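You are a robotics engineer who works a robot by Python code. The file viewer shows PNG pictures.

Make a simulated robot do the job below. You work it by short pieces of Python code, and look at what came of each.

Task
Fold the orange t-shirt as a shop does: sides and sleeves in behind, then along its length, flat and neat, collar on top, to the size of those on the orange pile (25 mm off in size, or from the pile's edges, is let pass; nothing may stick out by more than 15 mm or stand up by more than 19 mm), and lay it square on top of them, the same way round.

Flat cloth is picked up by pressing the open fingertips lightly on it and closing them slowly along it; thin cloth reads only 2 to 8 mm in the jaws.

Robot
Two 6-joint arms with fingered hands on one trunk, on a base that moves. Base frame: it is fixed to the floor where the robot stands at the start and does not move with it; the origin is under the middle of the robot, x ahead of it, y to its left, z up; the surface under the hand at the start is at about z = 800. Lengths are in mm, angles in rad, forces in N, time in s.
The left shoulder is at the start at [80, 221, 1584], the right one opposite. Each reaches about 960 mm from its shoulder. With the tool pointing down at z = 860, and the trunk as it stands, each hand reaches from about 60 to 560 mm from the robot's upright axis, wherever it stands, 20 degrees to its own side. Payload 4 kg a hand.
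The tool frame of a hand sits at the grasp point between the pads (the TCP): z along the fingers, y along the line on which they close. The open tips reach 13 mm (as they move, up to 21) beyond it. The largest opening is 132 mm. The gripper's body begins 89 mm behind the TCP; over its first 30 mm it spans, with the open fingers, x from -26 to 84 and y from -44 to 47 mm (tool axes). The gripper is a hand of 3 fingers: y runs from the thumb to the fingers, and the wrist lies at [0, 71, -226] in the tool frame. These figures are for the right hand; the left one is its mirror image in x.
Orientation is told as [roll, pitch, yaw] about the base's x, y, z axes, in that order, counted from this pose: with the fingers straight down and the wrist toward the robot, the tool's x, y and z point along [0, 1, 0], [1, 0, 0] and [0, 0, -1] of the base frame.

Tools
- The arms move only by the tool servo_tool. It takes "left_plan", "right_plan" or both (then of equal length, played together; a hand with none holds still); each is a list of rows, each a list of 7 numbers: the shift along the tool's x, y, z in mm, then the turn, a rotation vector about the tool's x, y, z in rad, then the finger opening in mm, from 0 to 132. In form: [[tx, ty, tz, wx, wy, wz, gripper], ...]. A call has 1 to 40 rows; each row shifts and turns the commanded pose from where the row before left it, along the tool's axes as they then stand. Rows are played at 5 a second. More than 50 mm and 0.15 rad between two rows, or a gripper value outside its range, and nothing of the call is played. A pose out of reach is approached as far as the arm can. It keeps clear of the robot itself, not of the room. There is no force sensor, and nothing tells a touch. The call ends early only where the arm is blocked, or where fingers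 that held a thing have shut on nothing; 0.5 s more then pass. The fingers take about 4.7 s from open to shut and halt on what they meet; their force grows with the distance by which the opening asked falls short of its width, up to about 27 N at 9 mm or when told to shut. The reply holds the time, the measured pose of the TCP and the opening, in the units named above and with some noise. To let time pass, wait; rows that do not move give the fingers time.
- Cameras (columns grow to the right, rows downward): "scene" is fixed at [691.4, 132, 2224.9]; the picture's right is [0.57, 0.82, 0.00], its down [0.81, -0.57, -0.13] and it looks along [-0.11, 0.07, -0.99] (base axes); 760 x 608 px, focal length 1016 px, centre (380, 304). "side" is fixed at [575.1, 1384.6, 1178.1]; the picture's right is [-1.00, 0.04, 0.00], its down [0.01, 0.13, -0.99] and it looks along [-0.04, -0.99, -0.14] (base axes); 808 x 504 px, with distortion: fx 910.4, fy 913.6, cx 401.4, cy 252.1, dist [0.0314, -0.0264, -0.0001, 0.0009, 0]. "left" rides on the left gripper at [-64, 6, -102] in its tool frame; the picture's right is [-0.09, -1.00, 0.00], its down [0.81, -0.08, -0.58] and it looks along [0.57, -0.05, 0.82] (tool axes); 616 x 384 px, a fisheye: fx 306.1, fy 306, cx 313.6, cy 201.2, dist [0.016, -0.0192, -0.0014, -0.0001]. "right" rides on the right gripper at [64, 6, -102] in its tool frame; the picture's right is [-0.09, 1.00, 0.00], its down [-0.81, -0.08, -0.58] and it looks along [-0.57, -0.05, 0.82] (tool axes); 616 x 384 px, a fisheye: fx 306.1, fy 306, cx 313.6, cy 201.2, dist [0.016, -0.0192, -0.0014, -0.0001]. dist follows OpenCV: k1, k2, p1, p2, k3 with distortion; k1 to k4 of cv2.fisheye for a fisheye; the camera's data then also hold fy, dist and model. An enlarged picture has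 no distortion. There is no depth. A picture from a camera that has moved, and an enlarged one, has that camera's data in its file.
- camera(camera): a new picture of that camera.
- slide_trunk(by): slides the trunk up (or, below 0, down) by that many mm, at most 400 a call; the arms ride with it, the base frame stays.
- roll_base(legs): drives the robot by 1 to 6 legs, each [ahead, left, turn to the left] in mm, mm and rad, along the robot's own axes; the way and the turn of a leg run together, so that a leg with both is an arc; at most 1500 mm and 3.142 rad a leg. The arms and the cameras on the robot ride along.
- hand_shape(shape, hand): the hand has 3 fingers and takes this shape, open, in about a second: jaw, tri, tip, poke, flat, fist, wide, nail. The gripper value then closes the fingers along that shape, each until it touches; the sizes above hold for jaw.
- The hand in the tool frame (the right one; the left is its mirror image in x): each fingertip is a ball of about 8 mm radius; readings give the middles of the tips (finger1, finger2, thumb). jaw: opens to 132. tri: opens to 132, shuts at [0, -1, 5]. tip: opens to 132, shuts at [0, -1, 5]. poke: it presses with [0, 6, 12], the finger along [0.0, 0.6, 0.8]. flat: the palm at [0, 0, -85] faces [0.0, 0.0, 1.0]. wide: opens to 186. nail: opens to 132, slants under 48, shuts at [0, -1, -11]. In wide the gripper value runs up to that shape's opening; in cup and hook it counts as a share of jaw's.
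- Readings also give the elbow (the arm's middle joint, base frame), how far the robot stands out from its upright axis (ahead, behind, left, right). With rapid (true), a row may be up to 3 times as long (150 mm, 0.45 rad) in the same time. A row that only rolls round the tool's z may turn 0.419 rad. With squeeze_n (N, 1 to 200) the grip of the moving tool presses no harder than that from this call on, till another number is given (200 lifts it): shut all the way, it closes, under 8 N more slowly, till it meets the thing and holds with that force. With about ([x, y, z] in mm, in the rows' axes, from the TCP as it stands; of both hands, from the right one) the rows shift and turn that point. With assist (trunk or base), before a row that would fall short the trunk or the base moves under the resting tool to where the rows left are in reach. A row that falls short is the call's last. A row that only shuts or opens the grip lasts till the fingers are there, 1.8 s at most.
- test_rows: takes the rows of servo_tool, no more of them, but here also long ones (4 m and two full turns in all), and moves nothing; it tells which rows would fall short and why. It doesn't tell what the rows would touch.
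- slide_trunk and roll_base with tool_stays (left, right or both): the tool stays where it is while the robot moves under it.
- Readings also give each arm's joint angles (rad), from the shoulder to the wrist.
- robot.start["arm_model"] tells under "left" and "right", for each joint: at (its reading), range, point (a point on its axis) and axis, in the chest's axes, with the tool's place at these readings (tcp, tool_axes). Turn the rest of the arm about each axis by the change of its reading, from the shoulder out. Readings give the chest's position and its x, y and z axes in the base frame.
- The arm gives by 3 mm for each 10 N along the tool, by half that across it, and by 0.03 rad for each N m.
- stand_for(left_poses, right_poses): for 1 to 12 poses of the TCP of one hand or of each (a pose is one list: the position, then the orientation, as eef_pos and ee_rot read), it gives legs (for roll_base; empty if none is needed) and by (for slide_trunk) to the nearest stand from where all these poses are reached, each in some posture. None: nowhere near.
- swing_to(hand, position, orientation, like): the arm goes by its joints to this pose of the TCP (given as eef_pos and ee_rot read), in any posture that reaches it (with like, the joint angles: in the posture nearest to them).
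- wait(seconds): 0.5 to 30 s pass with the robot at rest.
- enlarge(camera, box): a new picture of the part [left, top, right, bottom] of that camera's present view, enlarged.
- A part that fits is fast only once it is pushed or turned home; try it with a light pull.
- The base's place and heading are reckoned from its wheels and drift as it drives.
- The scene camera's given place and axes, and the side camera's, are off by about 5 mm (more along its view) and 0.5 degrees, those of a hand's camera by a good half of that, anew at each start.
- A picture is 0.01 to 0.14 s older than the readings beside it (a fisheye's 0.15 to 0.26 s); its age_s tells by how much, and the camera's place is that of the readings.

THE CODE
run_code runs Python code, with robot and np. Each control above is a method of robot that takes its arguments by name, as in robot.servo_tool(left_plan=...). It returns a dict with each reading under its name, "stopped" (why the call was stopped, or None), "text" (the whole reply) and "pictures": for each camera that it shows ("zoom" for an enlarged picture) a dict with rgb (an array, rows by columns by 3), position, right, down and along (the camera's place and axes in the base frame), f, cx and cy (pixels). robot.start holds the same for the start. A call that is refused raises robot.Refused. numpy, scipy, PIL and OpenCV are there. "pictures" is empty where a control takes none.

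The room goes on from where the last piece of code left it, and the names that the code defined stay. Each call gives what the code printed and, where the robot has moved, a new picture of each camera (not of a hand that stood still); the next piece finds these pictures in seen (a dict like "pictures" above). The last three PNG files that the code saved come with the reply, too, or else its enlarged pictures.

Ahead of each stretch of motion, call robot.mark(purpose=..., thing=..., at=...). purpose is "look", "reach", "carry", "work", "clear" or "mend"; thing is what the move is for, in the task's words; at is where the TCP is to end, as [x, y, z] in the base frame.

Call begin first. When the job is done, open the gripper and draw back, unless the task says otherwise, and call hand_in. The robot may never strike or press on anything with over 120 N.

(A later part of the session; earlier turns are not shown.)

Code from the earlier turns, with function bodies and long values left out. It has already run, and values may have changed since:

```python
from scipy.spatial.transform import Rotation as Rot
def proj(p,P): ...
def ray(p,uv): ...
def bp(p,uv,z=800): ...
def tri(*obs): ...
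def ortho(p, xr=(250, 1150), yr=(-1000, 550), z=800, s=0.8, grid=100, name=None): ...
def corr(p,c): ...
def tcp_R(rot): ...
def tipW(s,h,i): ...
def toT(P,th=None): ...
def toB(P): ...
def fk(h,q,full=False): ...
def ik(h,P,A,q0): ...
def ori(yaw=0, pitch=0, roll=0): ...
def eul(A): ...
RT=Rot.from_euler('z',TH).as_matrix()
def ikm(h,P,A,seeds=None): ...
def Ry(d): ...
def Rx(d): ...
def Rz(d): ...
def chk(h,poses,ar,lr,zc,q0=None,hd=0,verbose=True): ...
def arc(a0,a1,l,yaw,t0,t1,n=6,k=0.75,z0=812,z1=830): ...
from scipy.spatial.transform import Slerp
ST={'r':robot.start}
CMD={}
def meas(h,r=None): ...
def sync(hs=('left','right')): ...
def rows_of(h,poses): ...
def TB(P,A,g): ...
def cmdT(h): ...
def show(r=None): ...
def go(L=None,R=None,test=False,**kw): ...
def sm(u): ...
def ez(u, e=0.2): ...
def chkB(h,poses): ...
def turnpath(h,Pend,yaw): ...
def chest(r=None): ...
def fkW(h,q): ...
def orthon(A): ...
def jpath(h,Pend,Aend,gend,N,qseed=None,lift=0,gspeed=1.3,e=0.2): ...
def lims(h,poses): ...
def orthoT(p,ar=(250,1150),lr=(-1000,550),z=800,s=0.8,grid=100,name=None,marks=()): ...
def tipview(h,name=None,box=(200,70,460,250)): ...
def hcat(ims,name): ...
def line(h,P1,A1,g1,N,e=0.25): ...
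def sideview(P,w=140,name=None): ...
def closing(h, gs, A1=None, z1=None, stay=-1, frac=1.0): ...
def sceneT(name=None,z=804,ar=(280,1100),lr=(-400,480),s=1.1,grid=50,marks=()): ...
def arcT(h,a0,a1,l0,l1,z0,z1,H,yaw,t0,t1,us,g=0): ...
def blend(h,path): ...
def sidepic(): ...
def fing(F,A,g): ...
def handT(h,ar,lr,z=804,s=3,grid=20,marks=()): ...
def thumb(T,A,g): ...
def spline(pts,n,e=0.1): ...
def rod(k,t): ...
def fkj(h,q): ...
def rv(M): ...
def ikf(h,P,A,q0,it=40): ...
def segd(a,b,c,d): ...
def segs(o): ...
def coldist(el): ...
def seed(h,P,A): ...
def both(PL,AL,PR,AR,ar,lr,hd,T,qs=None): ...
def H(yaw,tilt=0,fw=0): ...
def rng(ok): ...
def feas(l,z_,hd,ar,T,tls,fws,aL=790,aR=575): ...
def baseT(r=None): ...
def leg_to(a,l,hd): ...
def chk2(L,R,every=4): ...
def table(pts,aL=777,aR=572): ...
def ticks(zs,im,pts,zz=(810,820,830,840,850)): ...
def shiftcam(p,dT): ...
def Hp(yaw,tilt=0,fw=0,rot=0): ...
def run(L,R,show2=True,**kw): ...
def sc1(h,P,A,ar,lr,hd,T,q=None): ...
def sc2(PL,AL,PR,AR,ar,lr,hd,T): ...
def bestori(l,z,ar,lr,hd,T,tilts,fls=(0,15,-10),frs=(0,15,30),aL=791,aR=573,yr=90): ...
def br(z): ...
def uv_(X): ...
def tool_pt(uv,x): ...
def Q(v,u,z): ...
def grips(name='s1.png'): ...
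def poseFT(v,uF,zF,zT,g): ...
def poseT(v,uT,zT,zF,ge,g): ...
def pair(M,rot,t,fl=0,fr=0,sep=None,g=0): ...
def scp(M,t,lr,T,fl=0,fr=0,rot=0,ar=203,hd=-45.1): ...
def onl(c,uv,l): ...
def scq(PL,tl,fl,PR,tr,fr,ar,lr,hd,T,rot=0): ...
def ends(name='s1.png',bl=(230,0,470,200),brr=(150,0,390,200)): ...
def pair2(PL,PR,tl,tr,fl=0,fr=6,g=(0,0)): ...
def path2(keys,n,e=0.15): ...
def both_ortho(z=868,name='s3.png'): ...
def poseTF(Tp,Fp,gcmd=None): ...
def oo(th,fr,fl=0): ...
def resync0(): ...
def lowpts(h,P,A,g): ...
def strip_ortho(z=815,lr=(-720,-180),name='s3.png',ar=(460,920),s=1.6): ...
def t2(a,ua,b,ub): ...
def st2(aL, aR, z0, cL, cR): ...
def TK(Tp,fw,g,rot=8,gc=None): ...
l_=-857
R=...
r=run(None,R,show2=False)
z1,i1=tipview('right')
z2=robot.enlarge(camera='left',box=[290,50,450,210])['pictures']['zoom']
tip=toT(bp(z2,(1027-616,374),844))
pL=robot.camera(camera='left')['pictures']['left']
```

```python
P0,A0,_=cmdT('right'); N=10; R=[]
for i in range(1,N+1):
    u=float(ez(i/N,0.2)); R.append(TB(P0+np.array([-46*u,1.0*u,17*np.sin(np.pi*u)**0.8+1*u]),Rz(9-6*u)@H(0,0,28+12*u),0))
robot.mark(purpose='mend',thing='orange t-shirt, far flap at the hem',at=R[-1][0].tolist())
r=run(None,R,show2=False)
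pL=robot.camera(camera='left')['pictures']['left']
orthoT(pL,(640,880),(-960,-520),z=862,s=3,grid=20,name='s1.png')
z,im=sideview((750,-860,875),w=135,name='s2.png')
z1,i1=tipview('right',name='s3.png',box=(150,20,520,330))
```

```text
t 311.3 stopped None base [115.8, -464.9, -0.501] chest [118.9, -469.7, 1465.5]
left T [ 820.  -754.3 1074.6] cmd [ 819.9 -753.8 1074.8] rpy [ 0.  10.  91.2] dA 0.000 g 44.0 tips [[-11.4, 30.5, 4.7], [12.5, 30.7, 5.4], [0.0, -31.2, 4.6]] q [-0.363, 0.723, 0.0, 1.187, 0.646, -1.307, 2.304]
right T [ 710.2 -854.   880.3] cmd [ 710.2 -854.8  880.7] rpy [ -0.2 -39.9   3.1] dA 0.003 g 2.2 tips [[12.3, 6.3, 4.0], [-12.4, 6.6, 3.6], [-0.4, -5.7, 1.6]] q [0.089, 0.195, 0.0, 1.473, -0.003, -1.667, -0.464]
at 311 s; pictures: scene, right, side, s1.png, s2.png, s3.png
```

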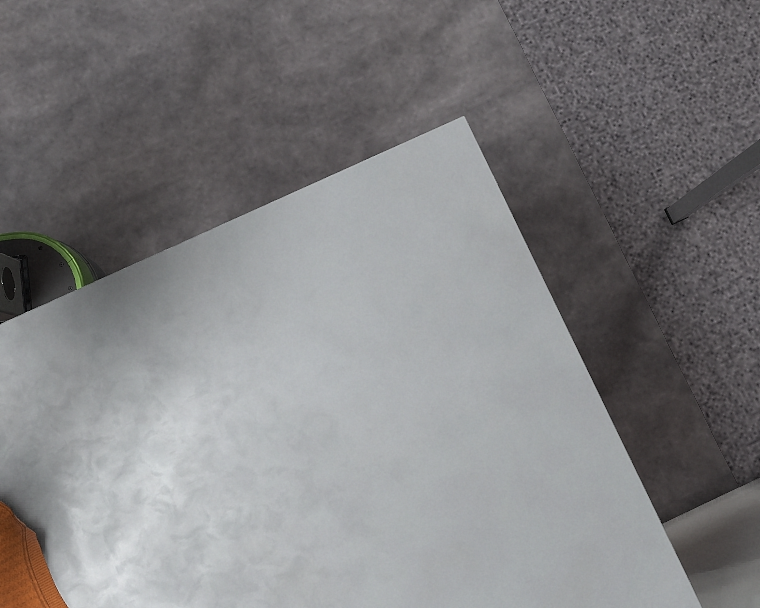

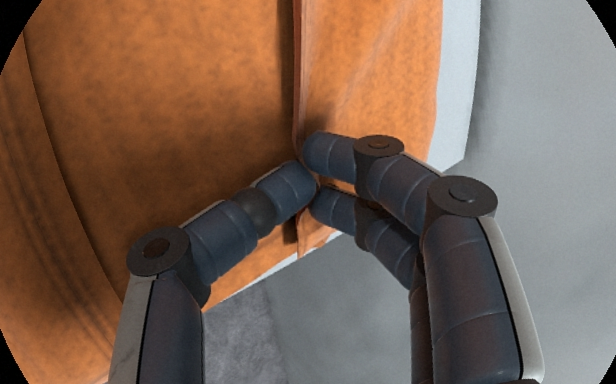

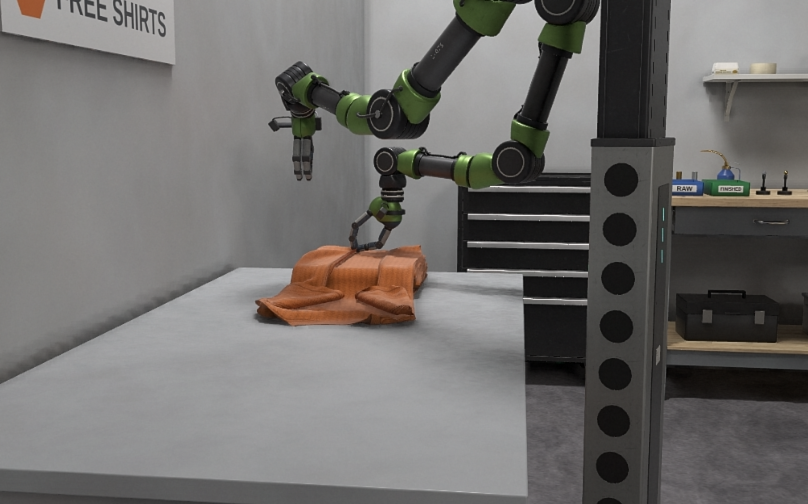

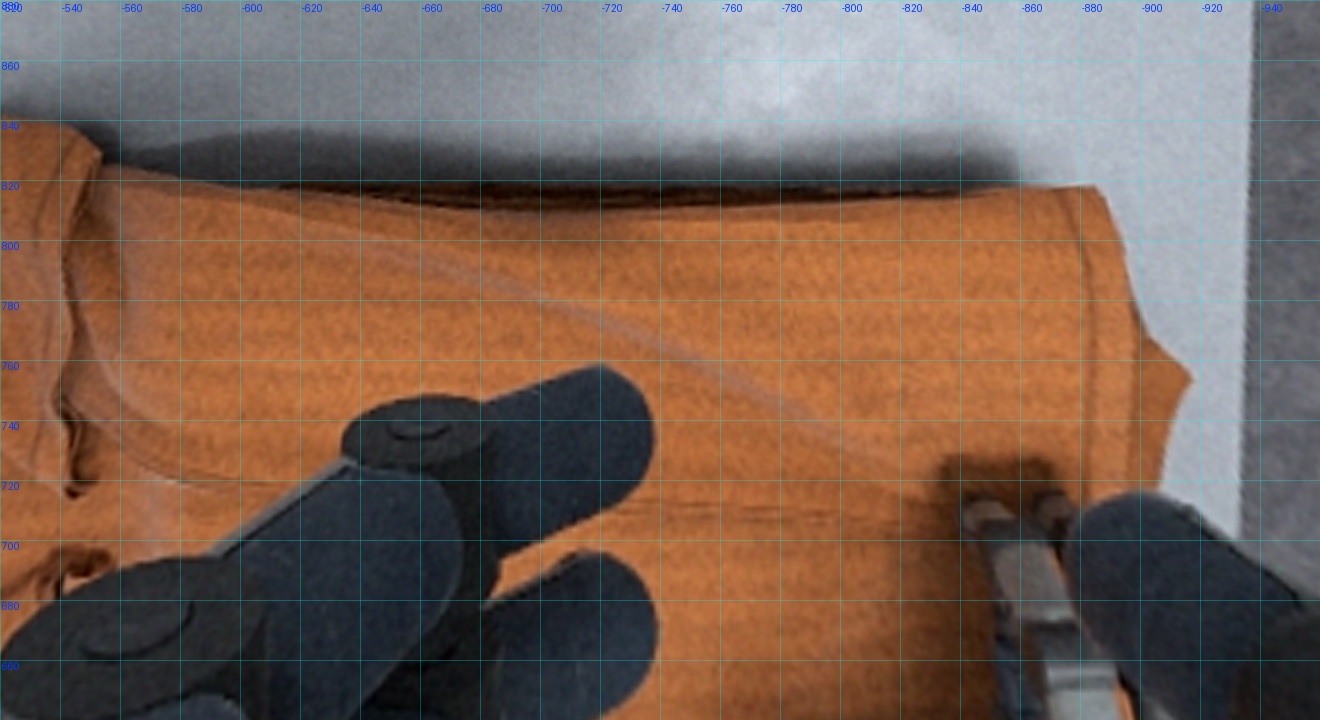

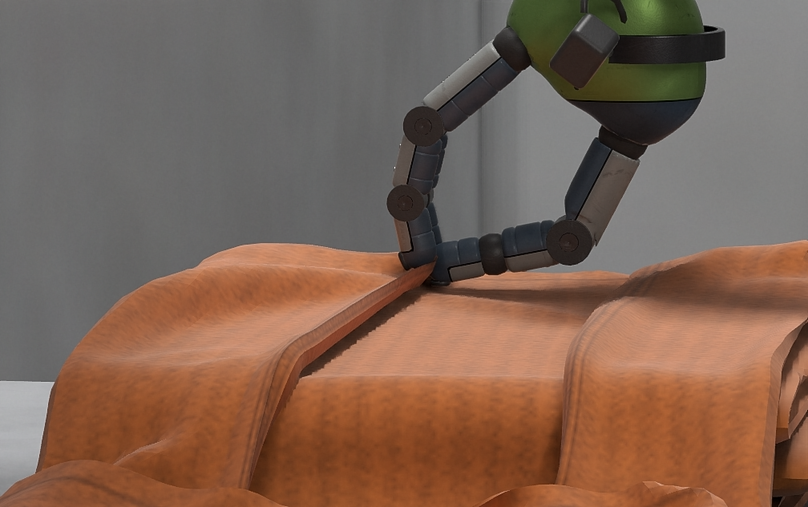

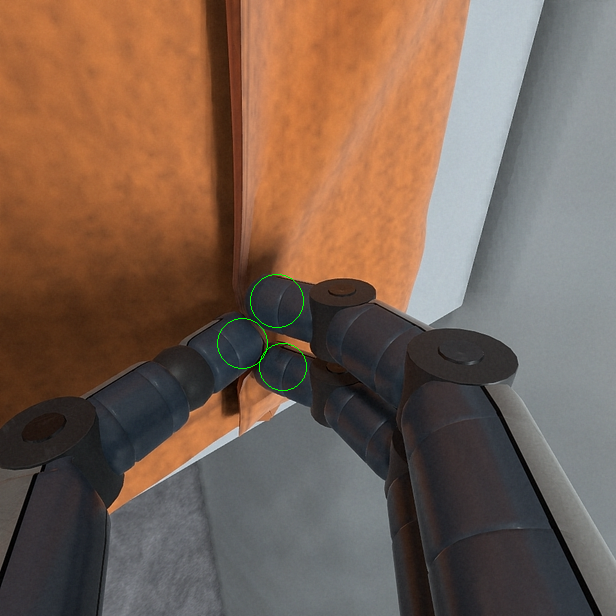

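```python
def HF(yaw,lean): return Rz(yaw-90)@H(90,lean,0)   # lean>0: hand leans toward its fingers' side, fingers low
for (a_,l_,h_,T_) in ((196,-50,-45,1465),(196,-100,-45,1465),(196,-50,-45,1430),(210,-80,-40,1450)):
    o=[]
    for P,A in (((800,-358,822),HF(118,12)),((790,-350,822),HF(118,30)),((735,-328,825),HF(118,35)),((790,-350,822),HF(135,30))):
        s=sc1('left',P,A,a_,l_,h_,T_); o.append(round(float(s[0]),1))
    o.append('|')
    for P,A in (((560,-352,822),HF(45,12)),((565,-348,822),HF(45,30)),((605,-330,825),HF(45,35)),((605,-330,825),HF(60,35))):
        s=sc1('right',P,A,a_,l_,h_,T_); o.append(round(float(s[0]),1))
    print((a_,l_,h_,T_),o,np.round(sc2(np.array((800,-350,1020.)),HF(105,10),np.array((545,-380,1040.)),HF(60,0),a_,l_,h_,T_),1), np.round(scq((780,-290,820),35,0,(562,-290,820),35,6,a_,l_,h_,T_),1))
print(np.array([j['range'] for j in robot.start['arm_model']['left']['joints']]) if 'joints' in robot.start['arm_model']['left'] else robot.start['arm_model']['left'].keys())
```

```text
(196, -50, -45, 1465) [4.8, 10.3, 6.3, 0.9, '|', 1.0, -9.0, -9.0, -9.0] [ -2.1   4.5  -2.1 190.2] [ -1.1   8.7   2.7 123.5]
(196, -100, -45, 1465) [5.8, 8.5, 4.5, 2.9, '|', 0.5, -9.0, -9.0, -9.0] [ -2.8   5.   -2.8 184.5] [ -1.8   7.6   2.1 106.1]
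(196, -50, -45, 1430) [4.0, 9.3, 5.7, -0.0, '|', -0.2, -9.0, -9.0, -9.0] [ -2.7   4.   -2.7 193.1] [ -1.7   8.5   2.1 107.6]
(210, -80, -40, 1450) [4.5, 9.2, 5.5, -0.4, '|', -0.6, -9.0, -9.0, -9.0] [ -3.1   4.3  -3.1 190.8] [ -1.5   8.4   1.4 111.7]
dict_keys(['at', 'range', 'point', 'axis', 'slides', 'tcp', 'tool_axes'])
at 311 s; pictures: none, as the robot has not moved
```

```python
print(np.round(robot.start['arm_model']['right']['range'],2).tolist()); print(np.round(robot.start['arm_model']['left']['range'],2).tolist())
for (a_,l_,h_,T_) in ((196,-50,-45,1465),(196,-50,-45,1530),(196,-50,-35,1500)):
    print((a_,l_,h_,T_))
    for yaw,lean in ((45,12),(45,22),(60,12),(60,25),(75,15),(75,30),(-142,-10),(-142,-30),(-120,-10),(-120,-30)):
        o=[]
        for P in ((560,-352,822),(605,-330,825)):
            s=sc1('right',P,HF(yaw,lean),a_,l_,h_,T_); o.append((round(float(s[0]),1),s[1].round(1).tolist() if P[0]==605 else ''))
        print('  R',yaw,lean,o)
    for yaw,lean in ((45,12),(45,30),(38,35)):
        o=[]
        for P in ((560,-352,822),(605,-330,825)):
            s=sc1('left',P,HF(yaw,lean),a_,l_,h_,T_); o.append((round(float(s[0]),1),s[1].round(1).tolist() if P[0]==605 else ''))
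        print('  L',yaw,lean,o)
```

```text
[[-1.87, 1.87], [-1.15, 2.16], [0.0, 0.0], [0.03, 2.57], [-2.86, 2.86], [-2.01, 2.01], [-3.0, 3.0]]
[[-1.87, 1.87], [-1.15, 2.16], [0.0, 0.0], [0.03, 2.57], [-2.86, 2.86], [-2.01, 2.01], [-3.0, 3.0]]
(196, -50, -45, 1465)
  R 45 12 [(1.0, ''), (-9.0, [-0.8, 0.7, 0.0, 0.5, -0.6, -1.9, -0.7])]
  R 45 22 [(-9.0, ''), (-9.0, [-0.8, 0.7, 0.0, 0.6, -0.7, -2.0, -0.7])]
  R 60 12 [(1.8, ''), (1.9, [-0.8, 0.7, 0.0, 0.4, -0.7, -1.7, -0.9])]
  R 60 25 [(0.3, ''), (-9.0, [-0.9, 0.6, 0.0, 0.7, -0.9, -1.9, -0.9])]
  R 75 15 [(3.0, ''), (3.4, [-0.9, 0.6, 0.0, 0.7, -0.9, -1.7, -1.1])]
  R 75 30 [(2.4, ''), (-9.0, [-1.0, 0.9, 0.0, 0.0, -1.0, -1.6, -0.8])]
  R -142 -10 [(7.8, ''), (8.0, [-0.6, 0.3, 0.0, 1.2, 0.4, -1.2, 2.2])]
  R -142 -30 [(6.6, ''), (5.7, [-0.7, 0.5, 0.0, 0.8, 0.1, -1.2, 2.4])]
  R -120 -10 [(6.1, ''), (6.8, [-0.6, 0.4, 0.0, 1.1, 0.5, -1.3, 1.8])]
  R -120 -30 [(6.0, ''), (6.8, [-0.7, 0.5, 0.0, 0.9, 0.2, -1.3, 2.0])]
  L 45 12 [(6.1, ''), (5.1, [-0.0, 0.1, 0.0, 1.4, 0.9, -1.5, 1.5])]
  L 45 30 [(5.2, ''), (4.1, [0.1, 0.1, 0.0, 1.2, 1.2, -1.6, 1.3])]
  L 38 35 [(3.8, ''), (2.8, [0.1, 0.2, 0.0, 1.0, 1.2, -1.7, 1.2])]
(196, -50, -45, 1530)
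  R 45 12 [(-9.0, ''), (-9.0, [-0.8, 0.6, 0.0, 0.6, -0.6, -1.8, -0.7])]
  R 45 22 [(-9.0, ''), (-9.0, [-0.8, 0.6, 0.0, 0.6, -0.6, -2.0, -0.7])]
  R 60 12 [(-9.0, ''), (-9.0, [-0.8, 0.6, 0.0, 0.6, -0.7, -1.7, -0.9])]
  R 60 25 [(-9.0, ''), (-9.0, [-0.9, 0.6, 0.0, 0.6, -0.8, -1.9, -0.8])]
  R 75 15 [(2.6, ''), (-9.0, [-0.9, 0.6, 0.0, 0.6, -0.8, -1.6, -1.0])]
  R 75 30 [(-9.0, ''), (-9.0, [-1.0, 0.5, 0.0, 0.7, -1.0, -1.8, -1.0])]
  R -142 -10 [(8.1, ''), (6.2, [-0.6, 0.4, 0.0, 0.9, 0.5, -1.0, 2.1])]
  R -142 -30 [(4.6, ''), (-9.0, [-0.7, 0.8, 0.0, 0.0, 0.2, -0.8, 2.3])]
  R -120 -10 [(7.6, ''), (5.5, [-0.6, 0.4, 0.0, 0.8, 0.6, -1.1, 1.7])]
  R -120 -30 [(5.8, ''), (1.8, [-0.7, 0.6, 0.0, 0.4, 0.2, -1.0, 2.0])]
  L 45 12 [(7.3, ''), (6.4, [-0.0, 0.1, 0.0, 1.1, 0.9, -1.4, 1.4])]
  L 45 30 [(5.9, ''), (5.0, [0.1, 0.2, 0.0, 0.9, 1.2, -1.5, 1.1])]
  L 38 35 [(4.4, ''), (3.0, [0.1, 0.4, 0.0, 0.6, 1.2, -1.6, 0.9])]
(196, -50, -35, 1500)
  R 45 12 [(1.1, ''), (-9.0, [-0.7, 0.8, 0.0, 0.1, -0.6, -1.7, -0.6])]
  R 45 22 [(-9.0, ''), (-9.0, [-0.7, 0.6, 0.0, 0.6, -0.6, -2.0, -0.7])]
  R 60 12 [(2.0, ''), (2.8, [-0.7, 0.6, 0.0, 0.6, -0.7, -1.7, -0.9])]
  R 60 25 [(1.6, ''), (-9.0, [-0.8, 0.5, 0.0, 0.7, -0.8, -1.9, -0.9])]
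  R 75 15 [(3.1, ''), (3.5, [-0.7, 0.5, 0.0, 0.7, -0.9, -1.7, -1.0])]
  R 75 30 [(2.4, ''), (-9.0, [-0.8, 0.5, 0.0, 0.6, -1.0, -1.8, -1.0])]
  R -142 -10 [(8.5, ''), (8.1, [-0.5, 0.2, 0.0, 1.2, 0.4, -1.1, 2.2])]
  R -142 -30 [(6.5, ''), (6.0, [-0.6, 0.4, 0.0, 0.9, 0.1, -1.2, 2.4])]
  R -120 -10 [(6.8, ''), (7.4, [-0.4, 0.3, 0.0, 1.2, 0.5, -1.3, 1.8])]
  R -120 -30 [(6.7, ''), (7.3, [-0.6, 0.4, 0.0, 1.0, 0.2, -1.3, 2.0])]
  L 45 12 [(7.0, ''), (6.1, [-0.2, 0.2, 0.0, 1.1, 0.9, -1.4, 1.4])]
  L 45 30 [(5.9, ''), (5.0, [-0.1, 0.3, 0.0, 0.9, 1.2, -1.5, 1.2])]
  L 38 35 [(4.3, ''), (2.8, [-0.1, 0.5, 0.0, 0.5, 1.2, -1.6, 1.0])]
at 311 s; pictures: none, as the robot has not moved
```

```python
def FK(Fp,fw,g,rot=3,gc=None):
    A=Rz(rot)@H(0,0,fw); return TB(fing(Fp,A,g),A,g if gc is None else gc)
P0,A0,_=cmdT('right'); F0=P0+A0@np.array([0,9,5]); print(F0.round(1))
F1=F0+[-7,2,-3]
R=[FK(F0+[-3.5,1,-0.5],36,2,gc=0),FK(F0+[-7,2,-2],30,2,gc=0),FK(F1+[0,0,-1],24,2,gc=0),FK(F1+[0,0,-3],17,8),FK(F1+[0,0,-5],12,14),FK(F1+[0,0,-6],9,20),FK(F1+[0,0,-6],8,26)]
Pr=toT(R[-1][0]); Ar=RT.T@R[-1][1]
ar,lr,hd=baseT(); tgt=(196,-50,-45)
def pre(P,A):
    d=Rz(hd-tgt[2]); return np.array([ar,lr,0])+d@(np.array(P,float)-[tgt[0],tgt[1],0]), d@A
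PRe,ARe=pre((480,-480,1040),H(90,0,14)); PLe,ALe=pre((600,-315,975),HF(45,15)); print(PRe.round(),PLe.round())
print(sc2(PLe,ALe,PRe,ARe,ar,lr,hd,1465))
N=20; pts=spline([Pr,Pr+[-4,5,35],Pr+[-30,70,110],PRe],N,e=0.2); sl=Slerp([0,1],Rot.from_matrix([Ar,ARe]))
R+=[TB(p,sl(float(np.clip(ez(np.clip((i-1)/(N-2),0,1),0.15),0,1))).as_matrix(),26+18*min(1,(i+1)/8)) for i,p in enumerate(pts)]
L=[CMD['left']]*5+line('left',PLe,ALe,44,len(R)-5,e=0.2)
chk2(L,R,every=3); go(L,R,test=True)
```

```text
[ 720.3 -854.2  882.7]
[ 641. -696. 1040.] [ 675. -495.  975.]
(np.float64(2.290889534793843), np.float64(2.290889534793843), np.float64(3.6029548212008122), np.float64(253.54850553731106))
2 sc 1.1 dd 195 cd 313 [ 820. -754. 1075.] [-0.36  0.74  0.    1.15  0.65 -1.29  2.29] [ 703. -853.  880.] [ 0.04  0.35  0.    1.28 -0.12 -1.9  -0.44]
4 sc -0.1 dd 165 cd 352 [ 820. -754. 1075.] [-0.36  0.74  0.    1.15  0.65 -1.29  2.29] [ 698. -853.  876.] [ 0.01  0.49  0.    1.07 -0.2  -2.01 -0.43]
5 sc -0.3 dd 160 cd 361 [ 819. -752. 1074.] [-0.36  0.73  0.    1.16  0.65 -1.3   2.29] [ 695. -853.  876.] [ 0.    0.52  0.    1.02 -0.22 -2.04 -0.43]
6 sc -0.4 dd 161 cd 363 [ 816. -747. 1072.] [-0.36  0.71  0.    1.18  0.66 -1.31  2.29] [ 692. -853.  876.] [-0.    0.52  0.    1.01 -0.22 -2.05 -0.43]
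7 sc -0.5 dd 164 cd 362 [ 811. -739. 1069.] [-0.35  0.69  0.    1.22  0.67 -1.33  2.28] [ 692. -853.  878.] [-0.    0.52  0.    1.02 -0.22 -2.05 -0.43]
8 sc -0.7 dd 167 cd 360 [ 805. -727. 1064.] [-0.34  0.65  0.    1.27  0.69 -1.35  2.27] [ 691. -853.  883.] [-0.    0.51  0.    1.04 -0.22 -2.07 -0.43]
9 sc -0.9 dd 172 cd 357 [ 797. -713. 1059.] [-0.32  0.6   0.    1.33  0.7  -1.38  2.25] [ 690. -852.  893.] [-0.    0.5   0.    1.09 -0.24 -2.1  -0.46]
10 sc -1.2 dd 175 cd 350 [ 789. -698. 1053.] [-0.3   0.56  0.    1.39  0.72 -1.41  2.24] [ 689. -850.  906.] [-0.02  0.48  0.    1.16 -0.29 -2.13 -0.55]
11 sc -1.3 dd 177 cd 340 [ 780. -683. 1048.] [-0.29  0.52  0.    1.44  0.75 -1.44  2.22] [ 686. -845.  920.] [-0.03  0.45  0.    1.25 -0.36 -2.14 -0.67]
12 sc -1.3 dd 179 cd 328 [ 772. -669. 1042.] [-0.27  0.47  0.    1.49  0.77 -1.47  2.2 ] [ 683. -839.  933.] [-0.06  0.42  0.    1.34 -0.43 -2.13 -0.81]
13 sc -1.1 dd 183 cd 315 [ 764. -654. 1036.] [-0.25  0.43  0.    1.54  0.79 -1.49  2.18] [ 679. -830.  944.] [-0.08  0.38  0.    1.43 -0.49 -2.12 -0.94]
14 sc -0.9 dd 187 cd 302 [ 756. -639. 1031.] [-0.23  0.4   0.    1.58  0.81 -1.52  2.15] [ 675. -820.  956.] [-0.11  0.35  0.    1.51 -0.54 -2.1  -1.06]
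15 sc -0.7 dd 193 cd 289 [ 748. -624. 1025.] [-0.21  0.36  0.    1.62  0.83 -1.54  2.13] [ 671. -809.  966.] [-0.14  0.31  0.    1.59 -0.58 -2.07 -1.17]
16 sc -0.4 dd 199 cd 277 [ 739. -610. 1019.] [-0.19  0.32  0.    1.66  0.85 -1.57  2.1 ] [ 666. -797.  976.] [-0.16  0.28  0.    1.67 -0.62 -2.04 -1.28]
17 sc 0.0 dd 206 cd 264 [ 731. -595. 1014.] [-0.17  0.28  0.    1.69  0.87 -1.59  2.08] [ 662. -785.  985.] [-0.19  0.24  0.    1.74 -0.64 -2.01 -1.38]
20 sc 1.3 dd 229 cd 233 [ 706. -551.  997.] [-0.1   0.18  0.    1.78  0.93 -1.67  1.99] [ 652. -747. 1010.] [-0.28  0.16  0.    1.92 -0.66 -1.88 -1.67]
23 sc 2.6 dd 248 cd 209 [ 684. -510.  981.] [-0.02  0.09  0.    1.84  0.98 -1.75  1.89] [ 644. -711. 1032.] [-0.35  0.09  0.    2.06 -0.6  -1.73 -1.94]
26 sc 2.3 dd 254 cd 200 [ 675. -495.  975.] [ 0.01  0.06  0.    1.86  0.99 -1.78  1.85] [ 641. -696. 1040.] [-0.37  0.06  0.    2.12 -0.54 -1.65 -2.09]
worst -1.3 [(np.float64(17.8), np.float64(0.02), 'zmin', np.float64(975.0)), (np.float64(16.0), np.float64(0.129), 'zmin', np.float64(876.0))]
right hand would fall short: row 9, 10, 11, 12 (row 9: joint 5 at its end (1 is at the shoulder); short by 7.0 mm and 0.0 rad; another posture of the arm reaches the last pose; with assist the robot looks for a place from which the rows are in reach)
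left fingertips at the last pose, as now bent (base frame): [[602.0, -586.0, 962.0], [581.0, -575.0, 962.0], [563.0, -632.0, 979.0]]
right fingertips at the last pose, as now bent (base frame): [[497.0, -794.0, 1033.0], [520.0, -787.0, 1038.0], [511.0, -802.0, 1038.0]]
at 311 s; pictures: scene, side
```

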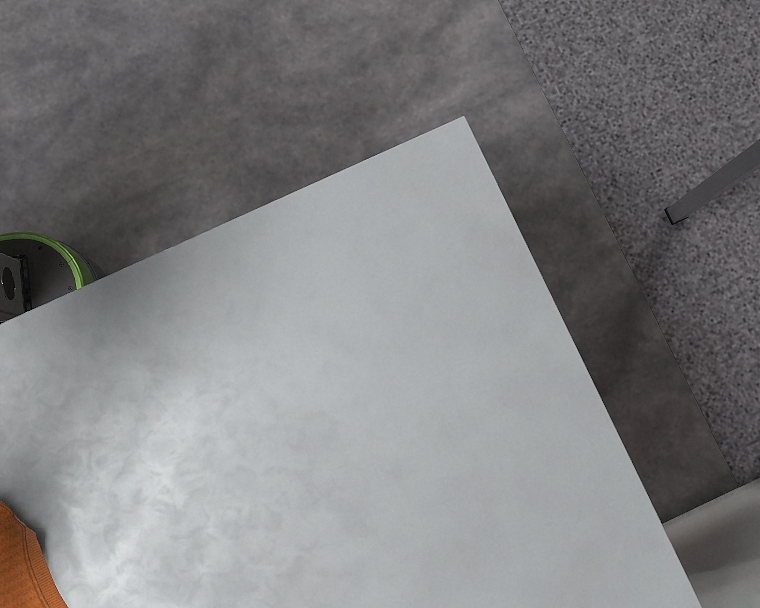

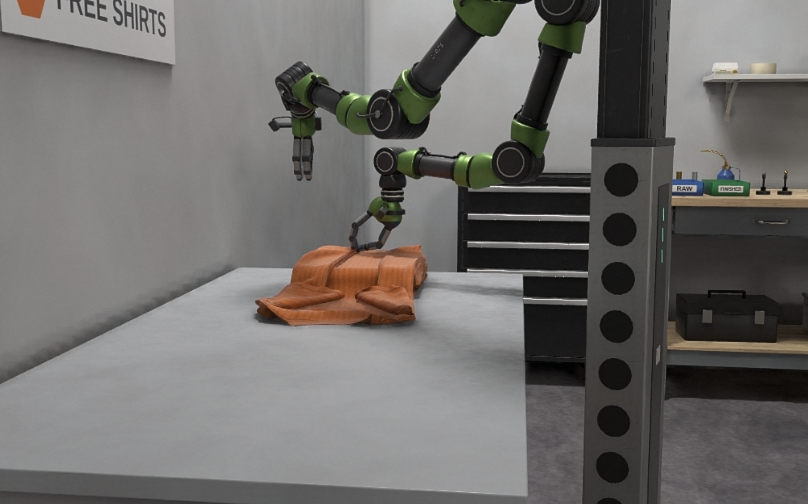

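```python
R=[FK(F0+[-3.5,1,-0.5],36,2,gc=0),FK(F0+[-7,2,-2],31,2,gc=0),FK(F1+[0,0,-1],26,2,gc=0),FK(F1+[0,0,-2],21,8),FK(F1+[0,0,-3],18,14),FK(F1+[0,0,-3],17,19),FK(F1+[0,0,-2],17,22)]
Pr=toT(R[-1][0]); Ar=RT.T@R[-1][1]
N=20; pts=spline([Pr,Pr+[-4,5,35],Pr+[-30,70,110],PRe],N,e=0.2); sl=Slerp([0,1],Rot.from_matrix([Ar,ARe]))
R+=[TB(p,Ry(-14*np.sin(np.pi*min(1,(i+1)/N)**0.8))@sl(float(np.clip(ez(np.clip((i-1)/(N-2),0,1),0.15),0,1))).as_matrix(),22+22*min(1,max(0,i-3)/8)) for i,p in enumerate(pts)]
L=[CMD['left']]*5+line('left',PLe,ALe,44,len(R)-5,e=0.2)
robot.mark(purpose='clear',thing='orange t-shirt, far flap at the hem',at=R[-1][0].tolist())
r=run(L,R)
if r:
    pL,pR=both_ortho(z=862); z,im=sideview((690,-860,865),w=170,name='s2.png')
```

```text
7 sc 0.7 dd 194 cd 315 [ 811. -739. 1069.] [-0.35  0.69  0.    1.22  0.67 -1.33  2.28] [ 694. -853.  879.] [ 0.04  0.36  0.    1.28 -0.15 -1.94 -0.44]
15 sc 2.0 dd 235 cd 228 [ 748. -624. 1025.] [-0.21  0.36  0.    1.62  0.83 -1.54  2.13] [ 673. -809.  967.] [-0.08  0.11  0.    1.83 -0.41 -1.81 -1.05]
23 sc 2.6 dd 252 cd 191 [ 684. -510.  981.] [-0.02  0.09  0.    1.84  0.98 -1.75  1.89] [ 644. -711. 1032.] [-0.34  0.02  0.    2.12 -0.58 -1.64 -1.88]
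26 sc 2.3 dd 254 cd 200 [ 675. -495.  975.] [ 0.01  0.06  0.    1.86  0.99 -1.78  1.85] [ 641. -696. 1040.] [-0.37  0.06  0.    2.12 -0.54 -1.65 -2.09]
worst 0.29 [(np.float64(17.8), np.float64(0.02), 'zmin', np.float64(975.0)), (np.float64(16.0), np.float64(0.131), 'zmin', np.float64(876.0))]
t 317.4 stopped None base [115.8, -464.9, -0.501] chest [118.0, -467.7, 1465.5]
left T [ 675.3 -494.3  975. ] cmd [ 675.2 -495.2  975. ] rpy [-0.1 15.  71.5] dA 0.003 g 44.0 tips [[-11.4, 30.5, 4.7], [12.5, 30.7, 5.4], [0.0, -31.2, 4.6]] q [0.016, 0.047, 0.0, 1.876, 0.991, -1.78, 1.854]
right T [ 641.7 -694.  1040.2] cmd [ 641.1 -696.3 1040. ] rpy [-13.9   0.1 116.5] dA 0.003 g 43.7 tips [[11.6, 29.7, 4.9], [-12.9, 30.3, 5.3], [0.3, -30.0, 4.1]] q [-0.379, 0.052, 0.0, 2.135, -0.548, -1.651, -2.087]
at 317 s; pictures: scene, right, left, side, s3.png, s2.png
```

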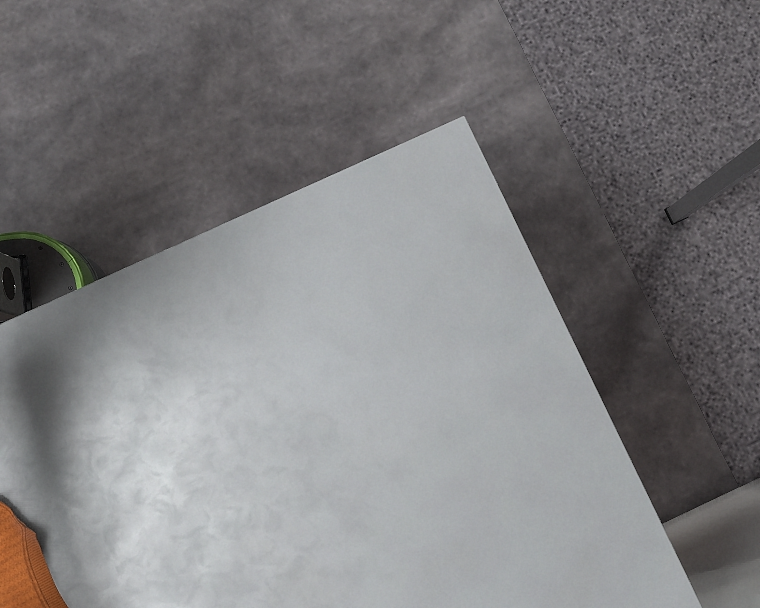

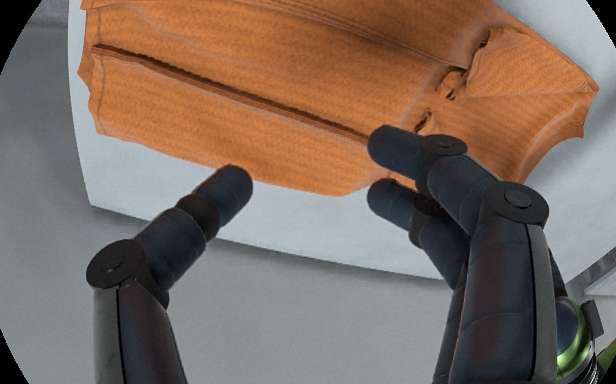

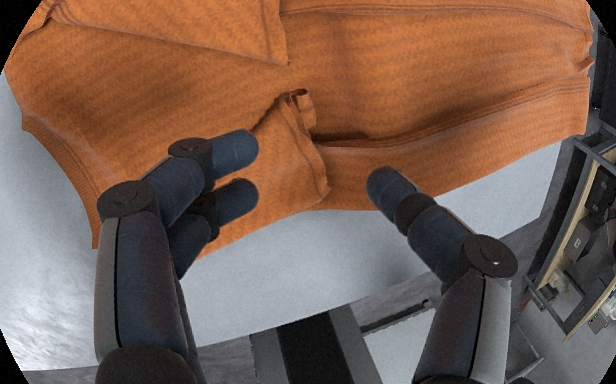

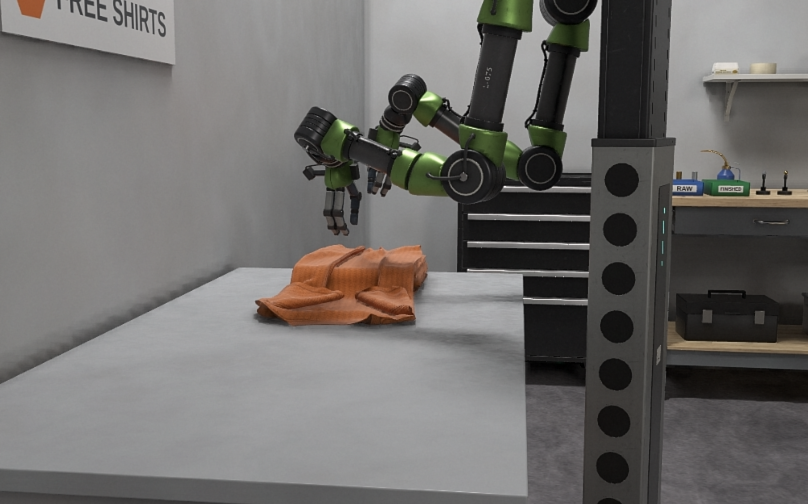

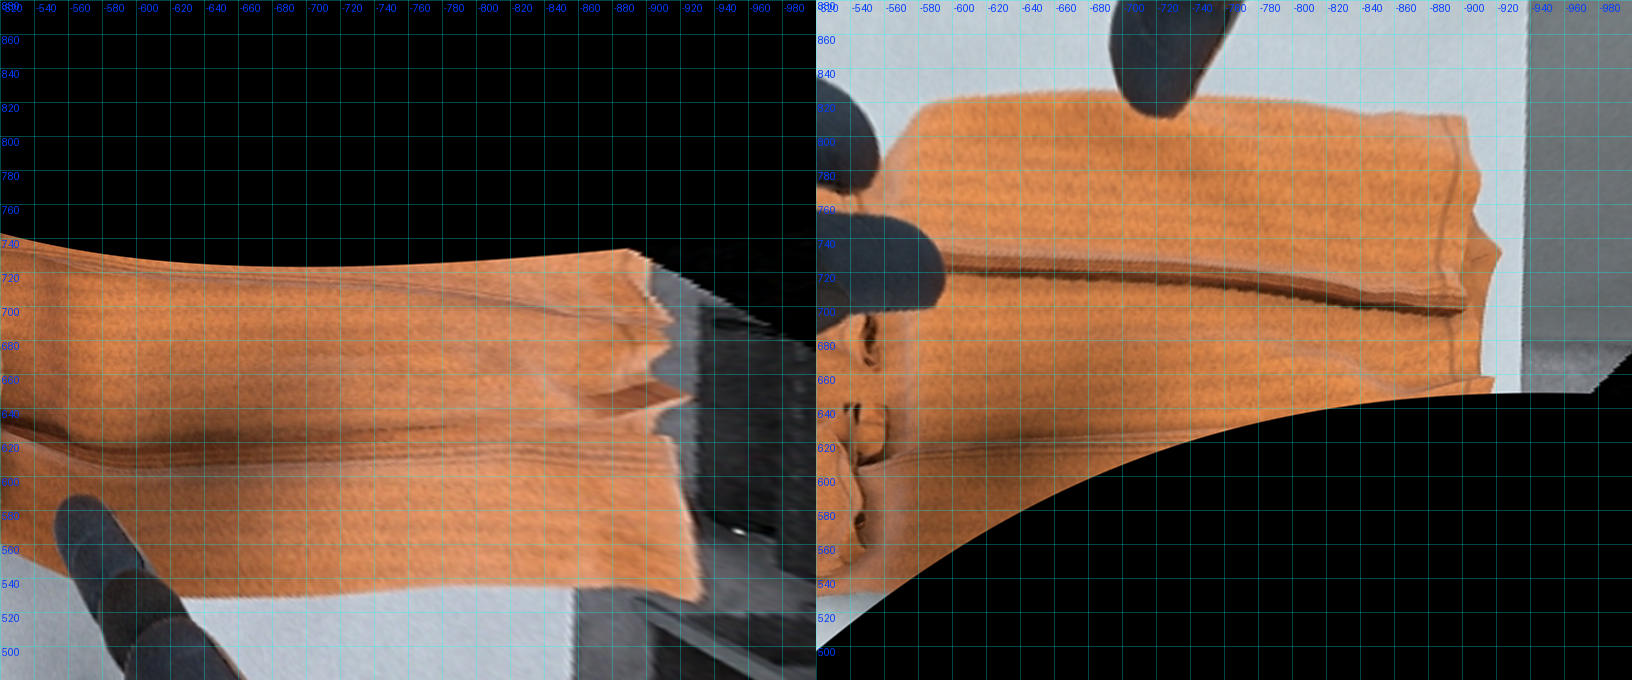

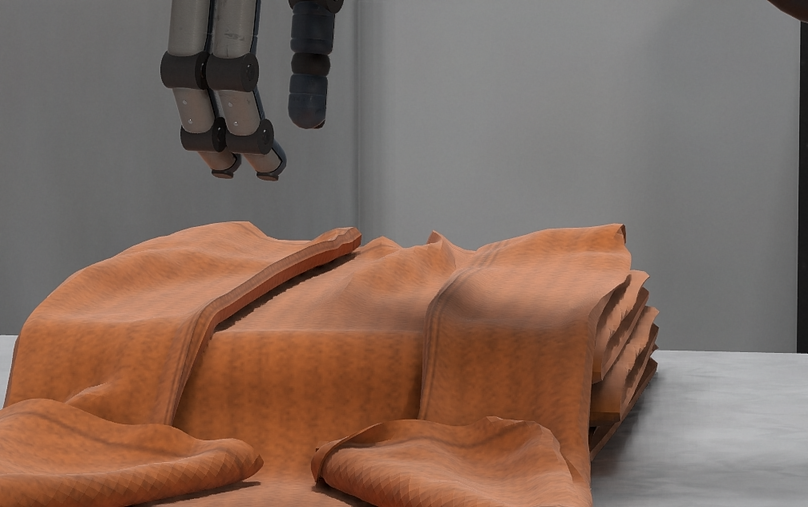

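```python
leg=leg_to(197,-55,-45); print(leg)
robot.mark(purpose='reach',thing='orange t-shirt, near flap at the shoulder',at=toB(np.array([600,-315,975.])).tolist())
r=robot.roll_base(legs=[leg]); ST['r']=r; sync(); show(); print(baseT())
pL,pR=strip_ortho(z=815,lr=(-620,-180),name='s3.png',ar=(460,920),s=1.9)
z,im=sideview((680,-330,820),w=200,name='s2.png')
```

```text
[-202.05187741038014, 328.65099378593084, -0.4606764178488756]
t 320.2 stopped None base [179.8, -85.0, -0.971] chest [185.5, -86.4, 1465.5]
left T [ 597.6 -318.4  975.1] cmd [ 597.6 -318.4  975.1] rpy [-0.1 15.  44.5] dA 0.000 g 44.0 tips [[-11.4, 30.5, 4.7], [12.5, 30.7, 5.4], [0.0, -31.2, 4.6]] q [0.016, 0.047, 0.0, 1.876, 0.991, -1.78, 1.855]
right T [ 476.5 -481.  1040.5] cmd [ 476.5 -481.  1040.5] rpy [-13.8   0.1  89.4] dA 0.000 g 43.7 tips [[11.6, 29.7, 4.9], [-12.9, 30.3, 5.3], [0.3, -30.0, 4.1]] q [-0.379, 0.052, 0.0, 2.135, -0.546, -1.655, -2.089]
(np.float64(191.9198434772226), np.float64(-52.151832946487815), np.float64(-45.534201907202934))
at 320 s; pictures: scene, right, left, side, s3.png, s2.png
```

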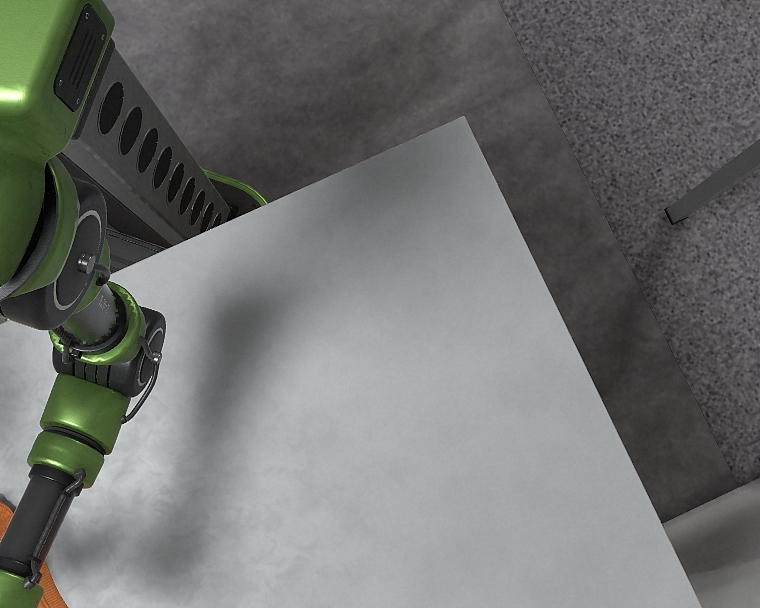

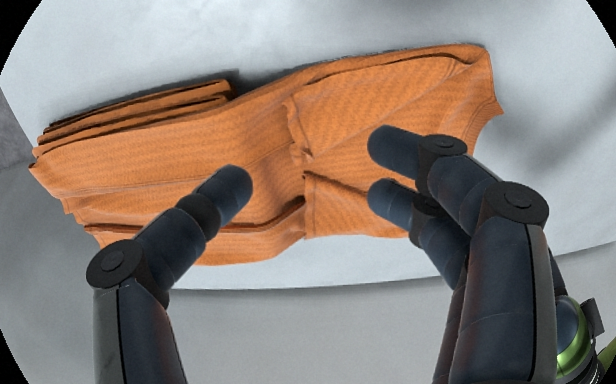

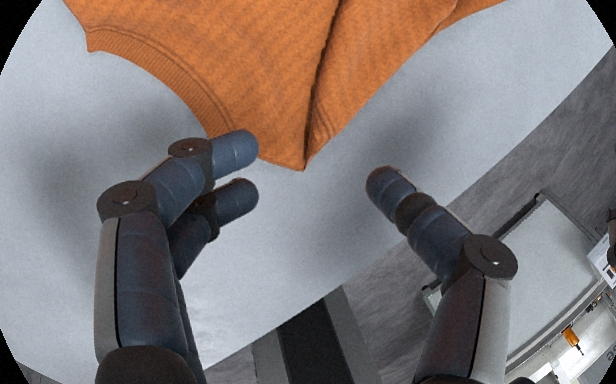

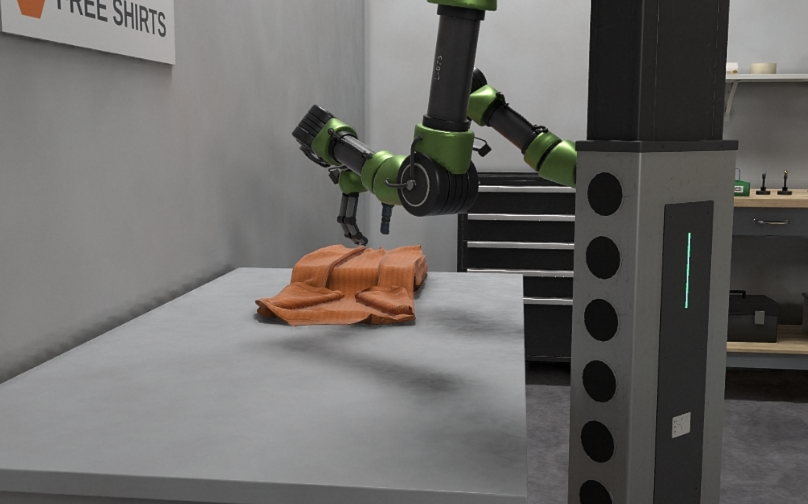

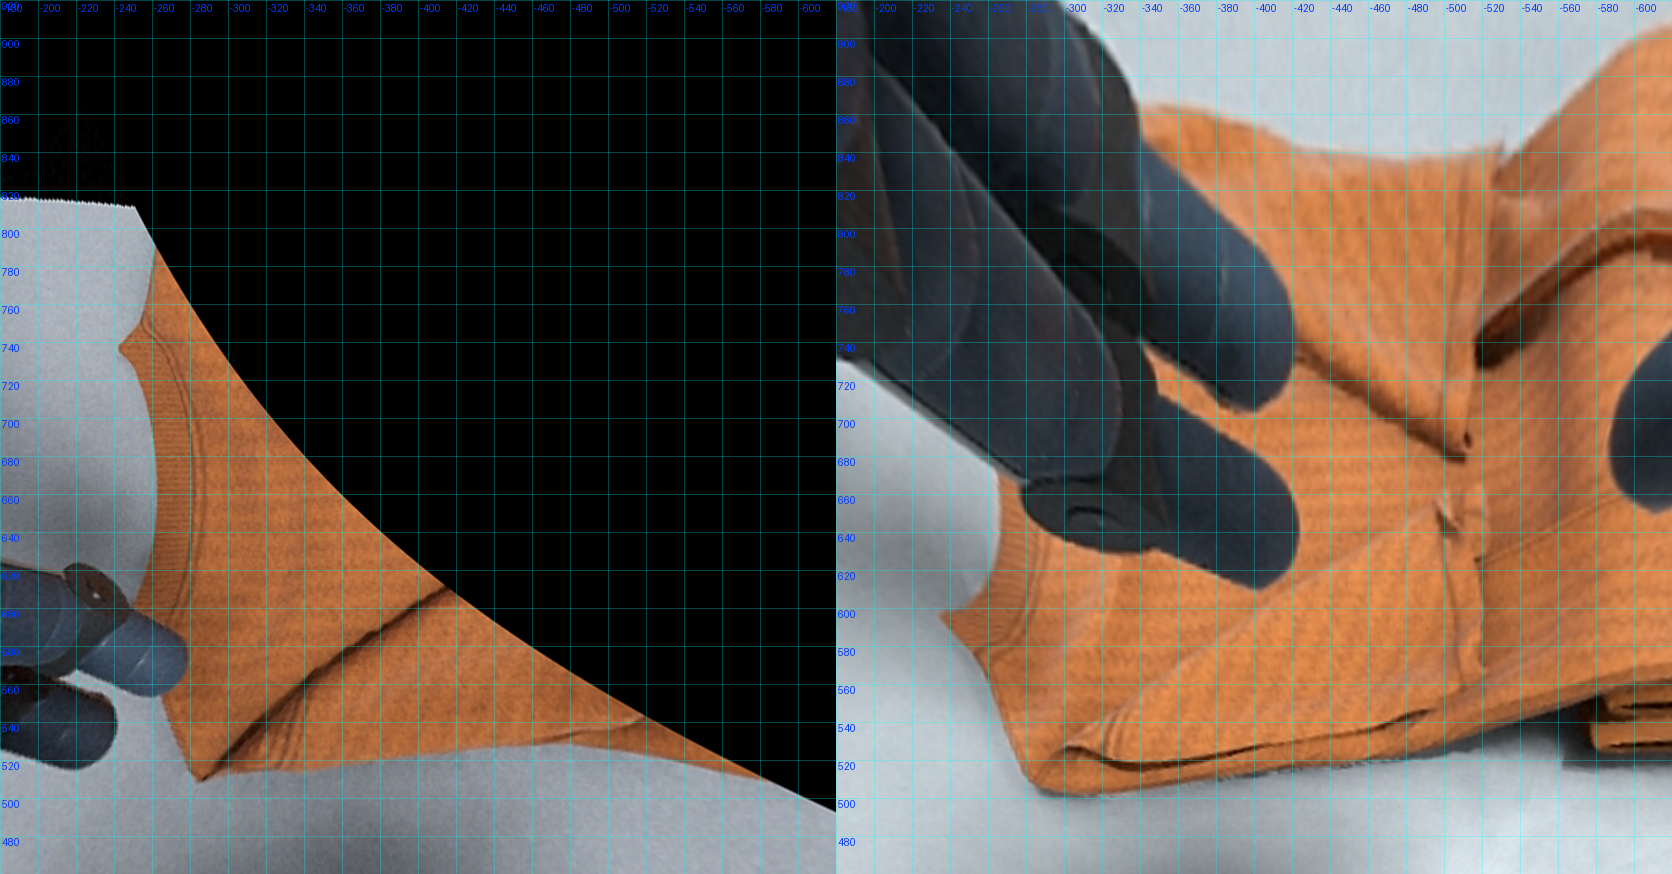

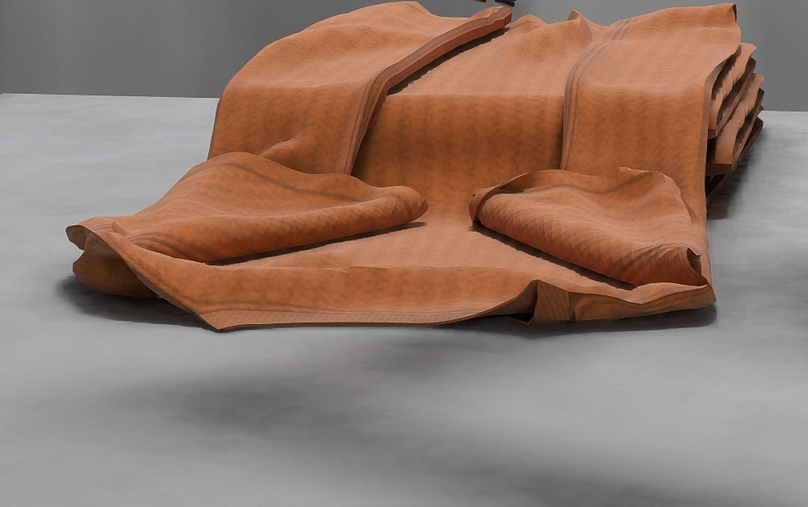

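```python
zl=robot.enlarge(camera='left',box=[230,10,410,190])['pictures']['zoom']; zr=robot.enlarge(camera='right',box=[380,20,510,150])['pictures']['zoom']
hcat([br(zl),br(zr)],'s1.png')
iL=orthoT(zl,(480,640),(-420,-240),z=818,s=4.2,grid=10); iR=orthoT(zr,(480,640),(-420,-240),z=818,s=4.2,grid=10); hcat([iL,iR],'s3.png')
z,im=sideview((560,-320,820),w=135,name='s2.png')
print(toT(zl['position']),toT(zr['position']))
```

```text
[ 665.7235 -341.0393 1072.8   ] [ 389.9948 -474.1558 1123.8   ]
at 320 s; pictures: s1.png, s3.png, s2.png
```

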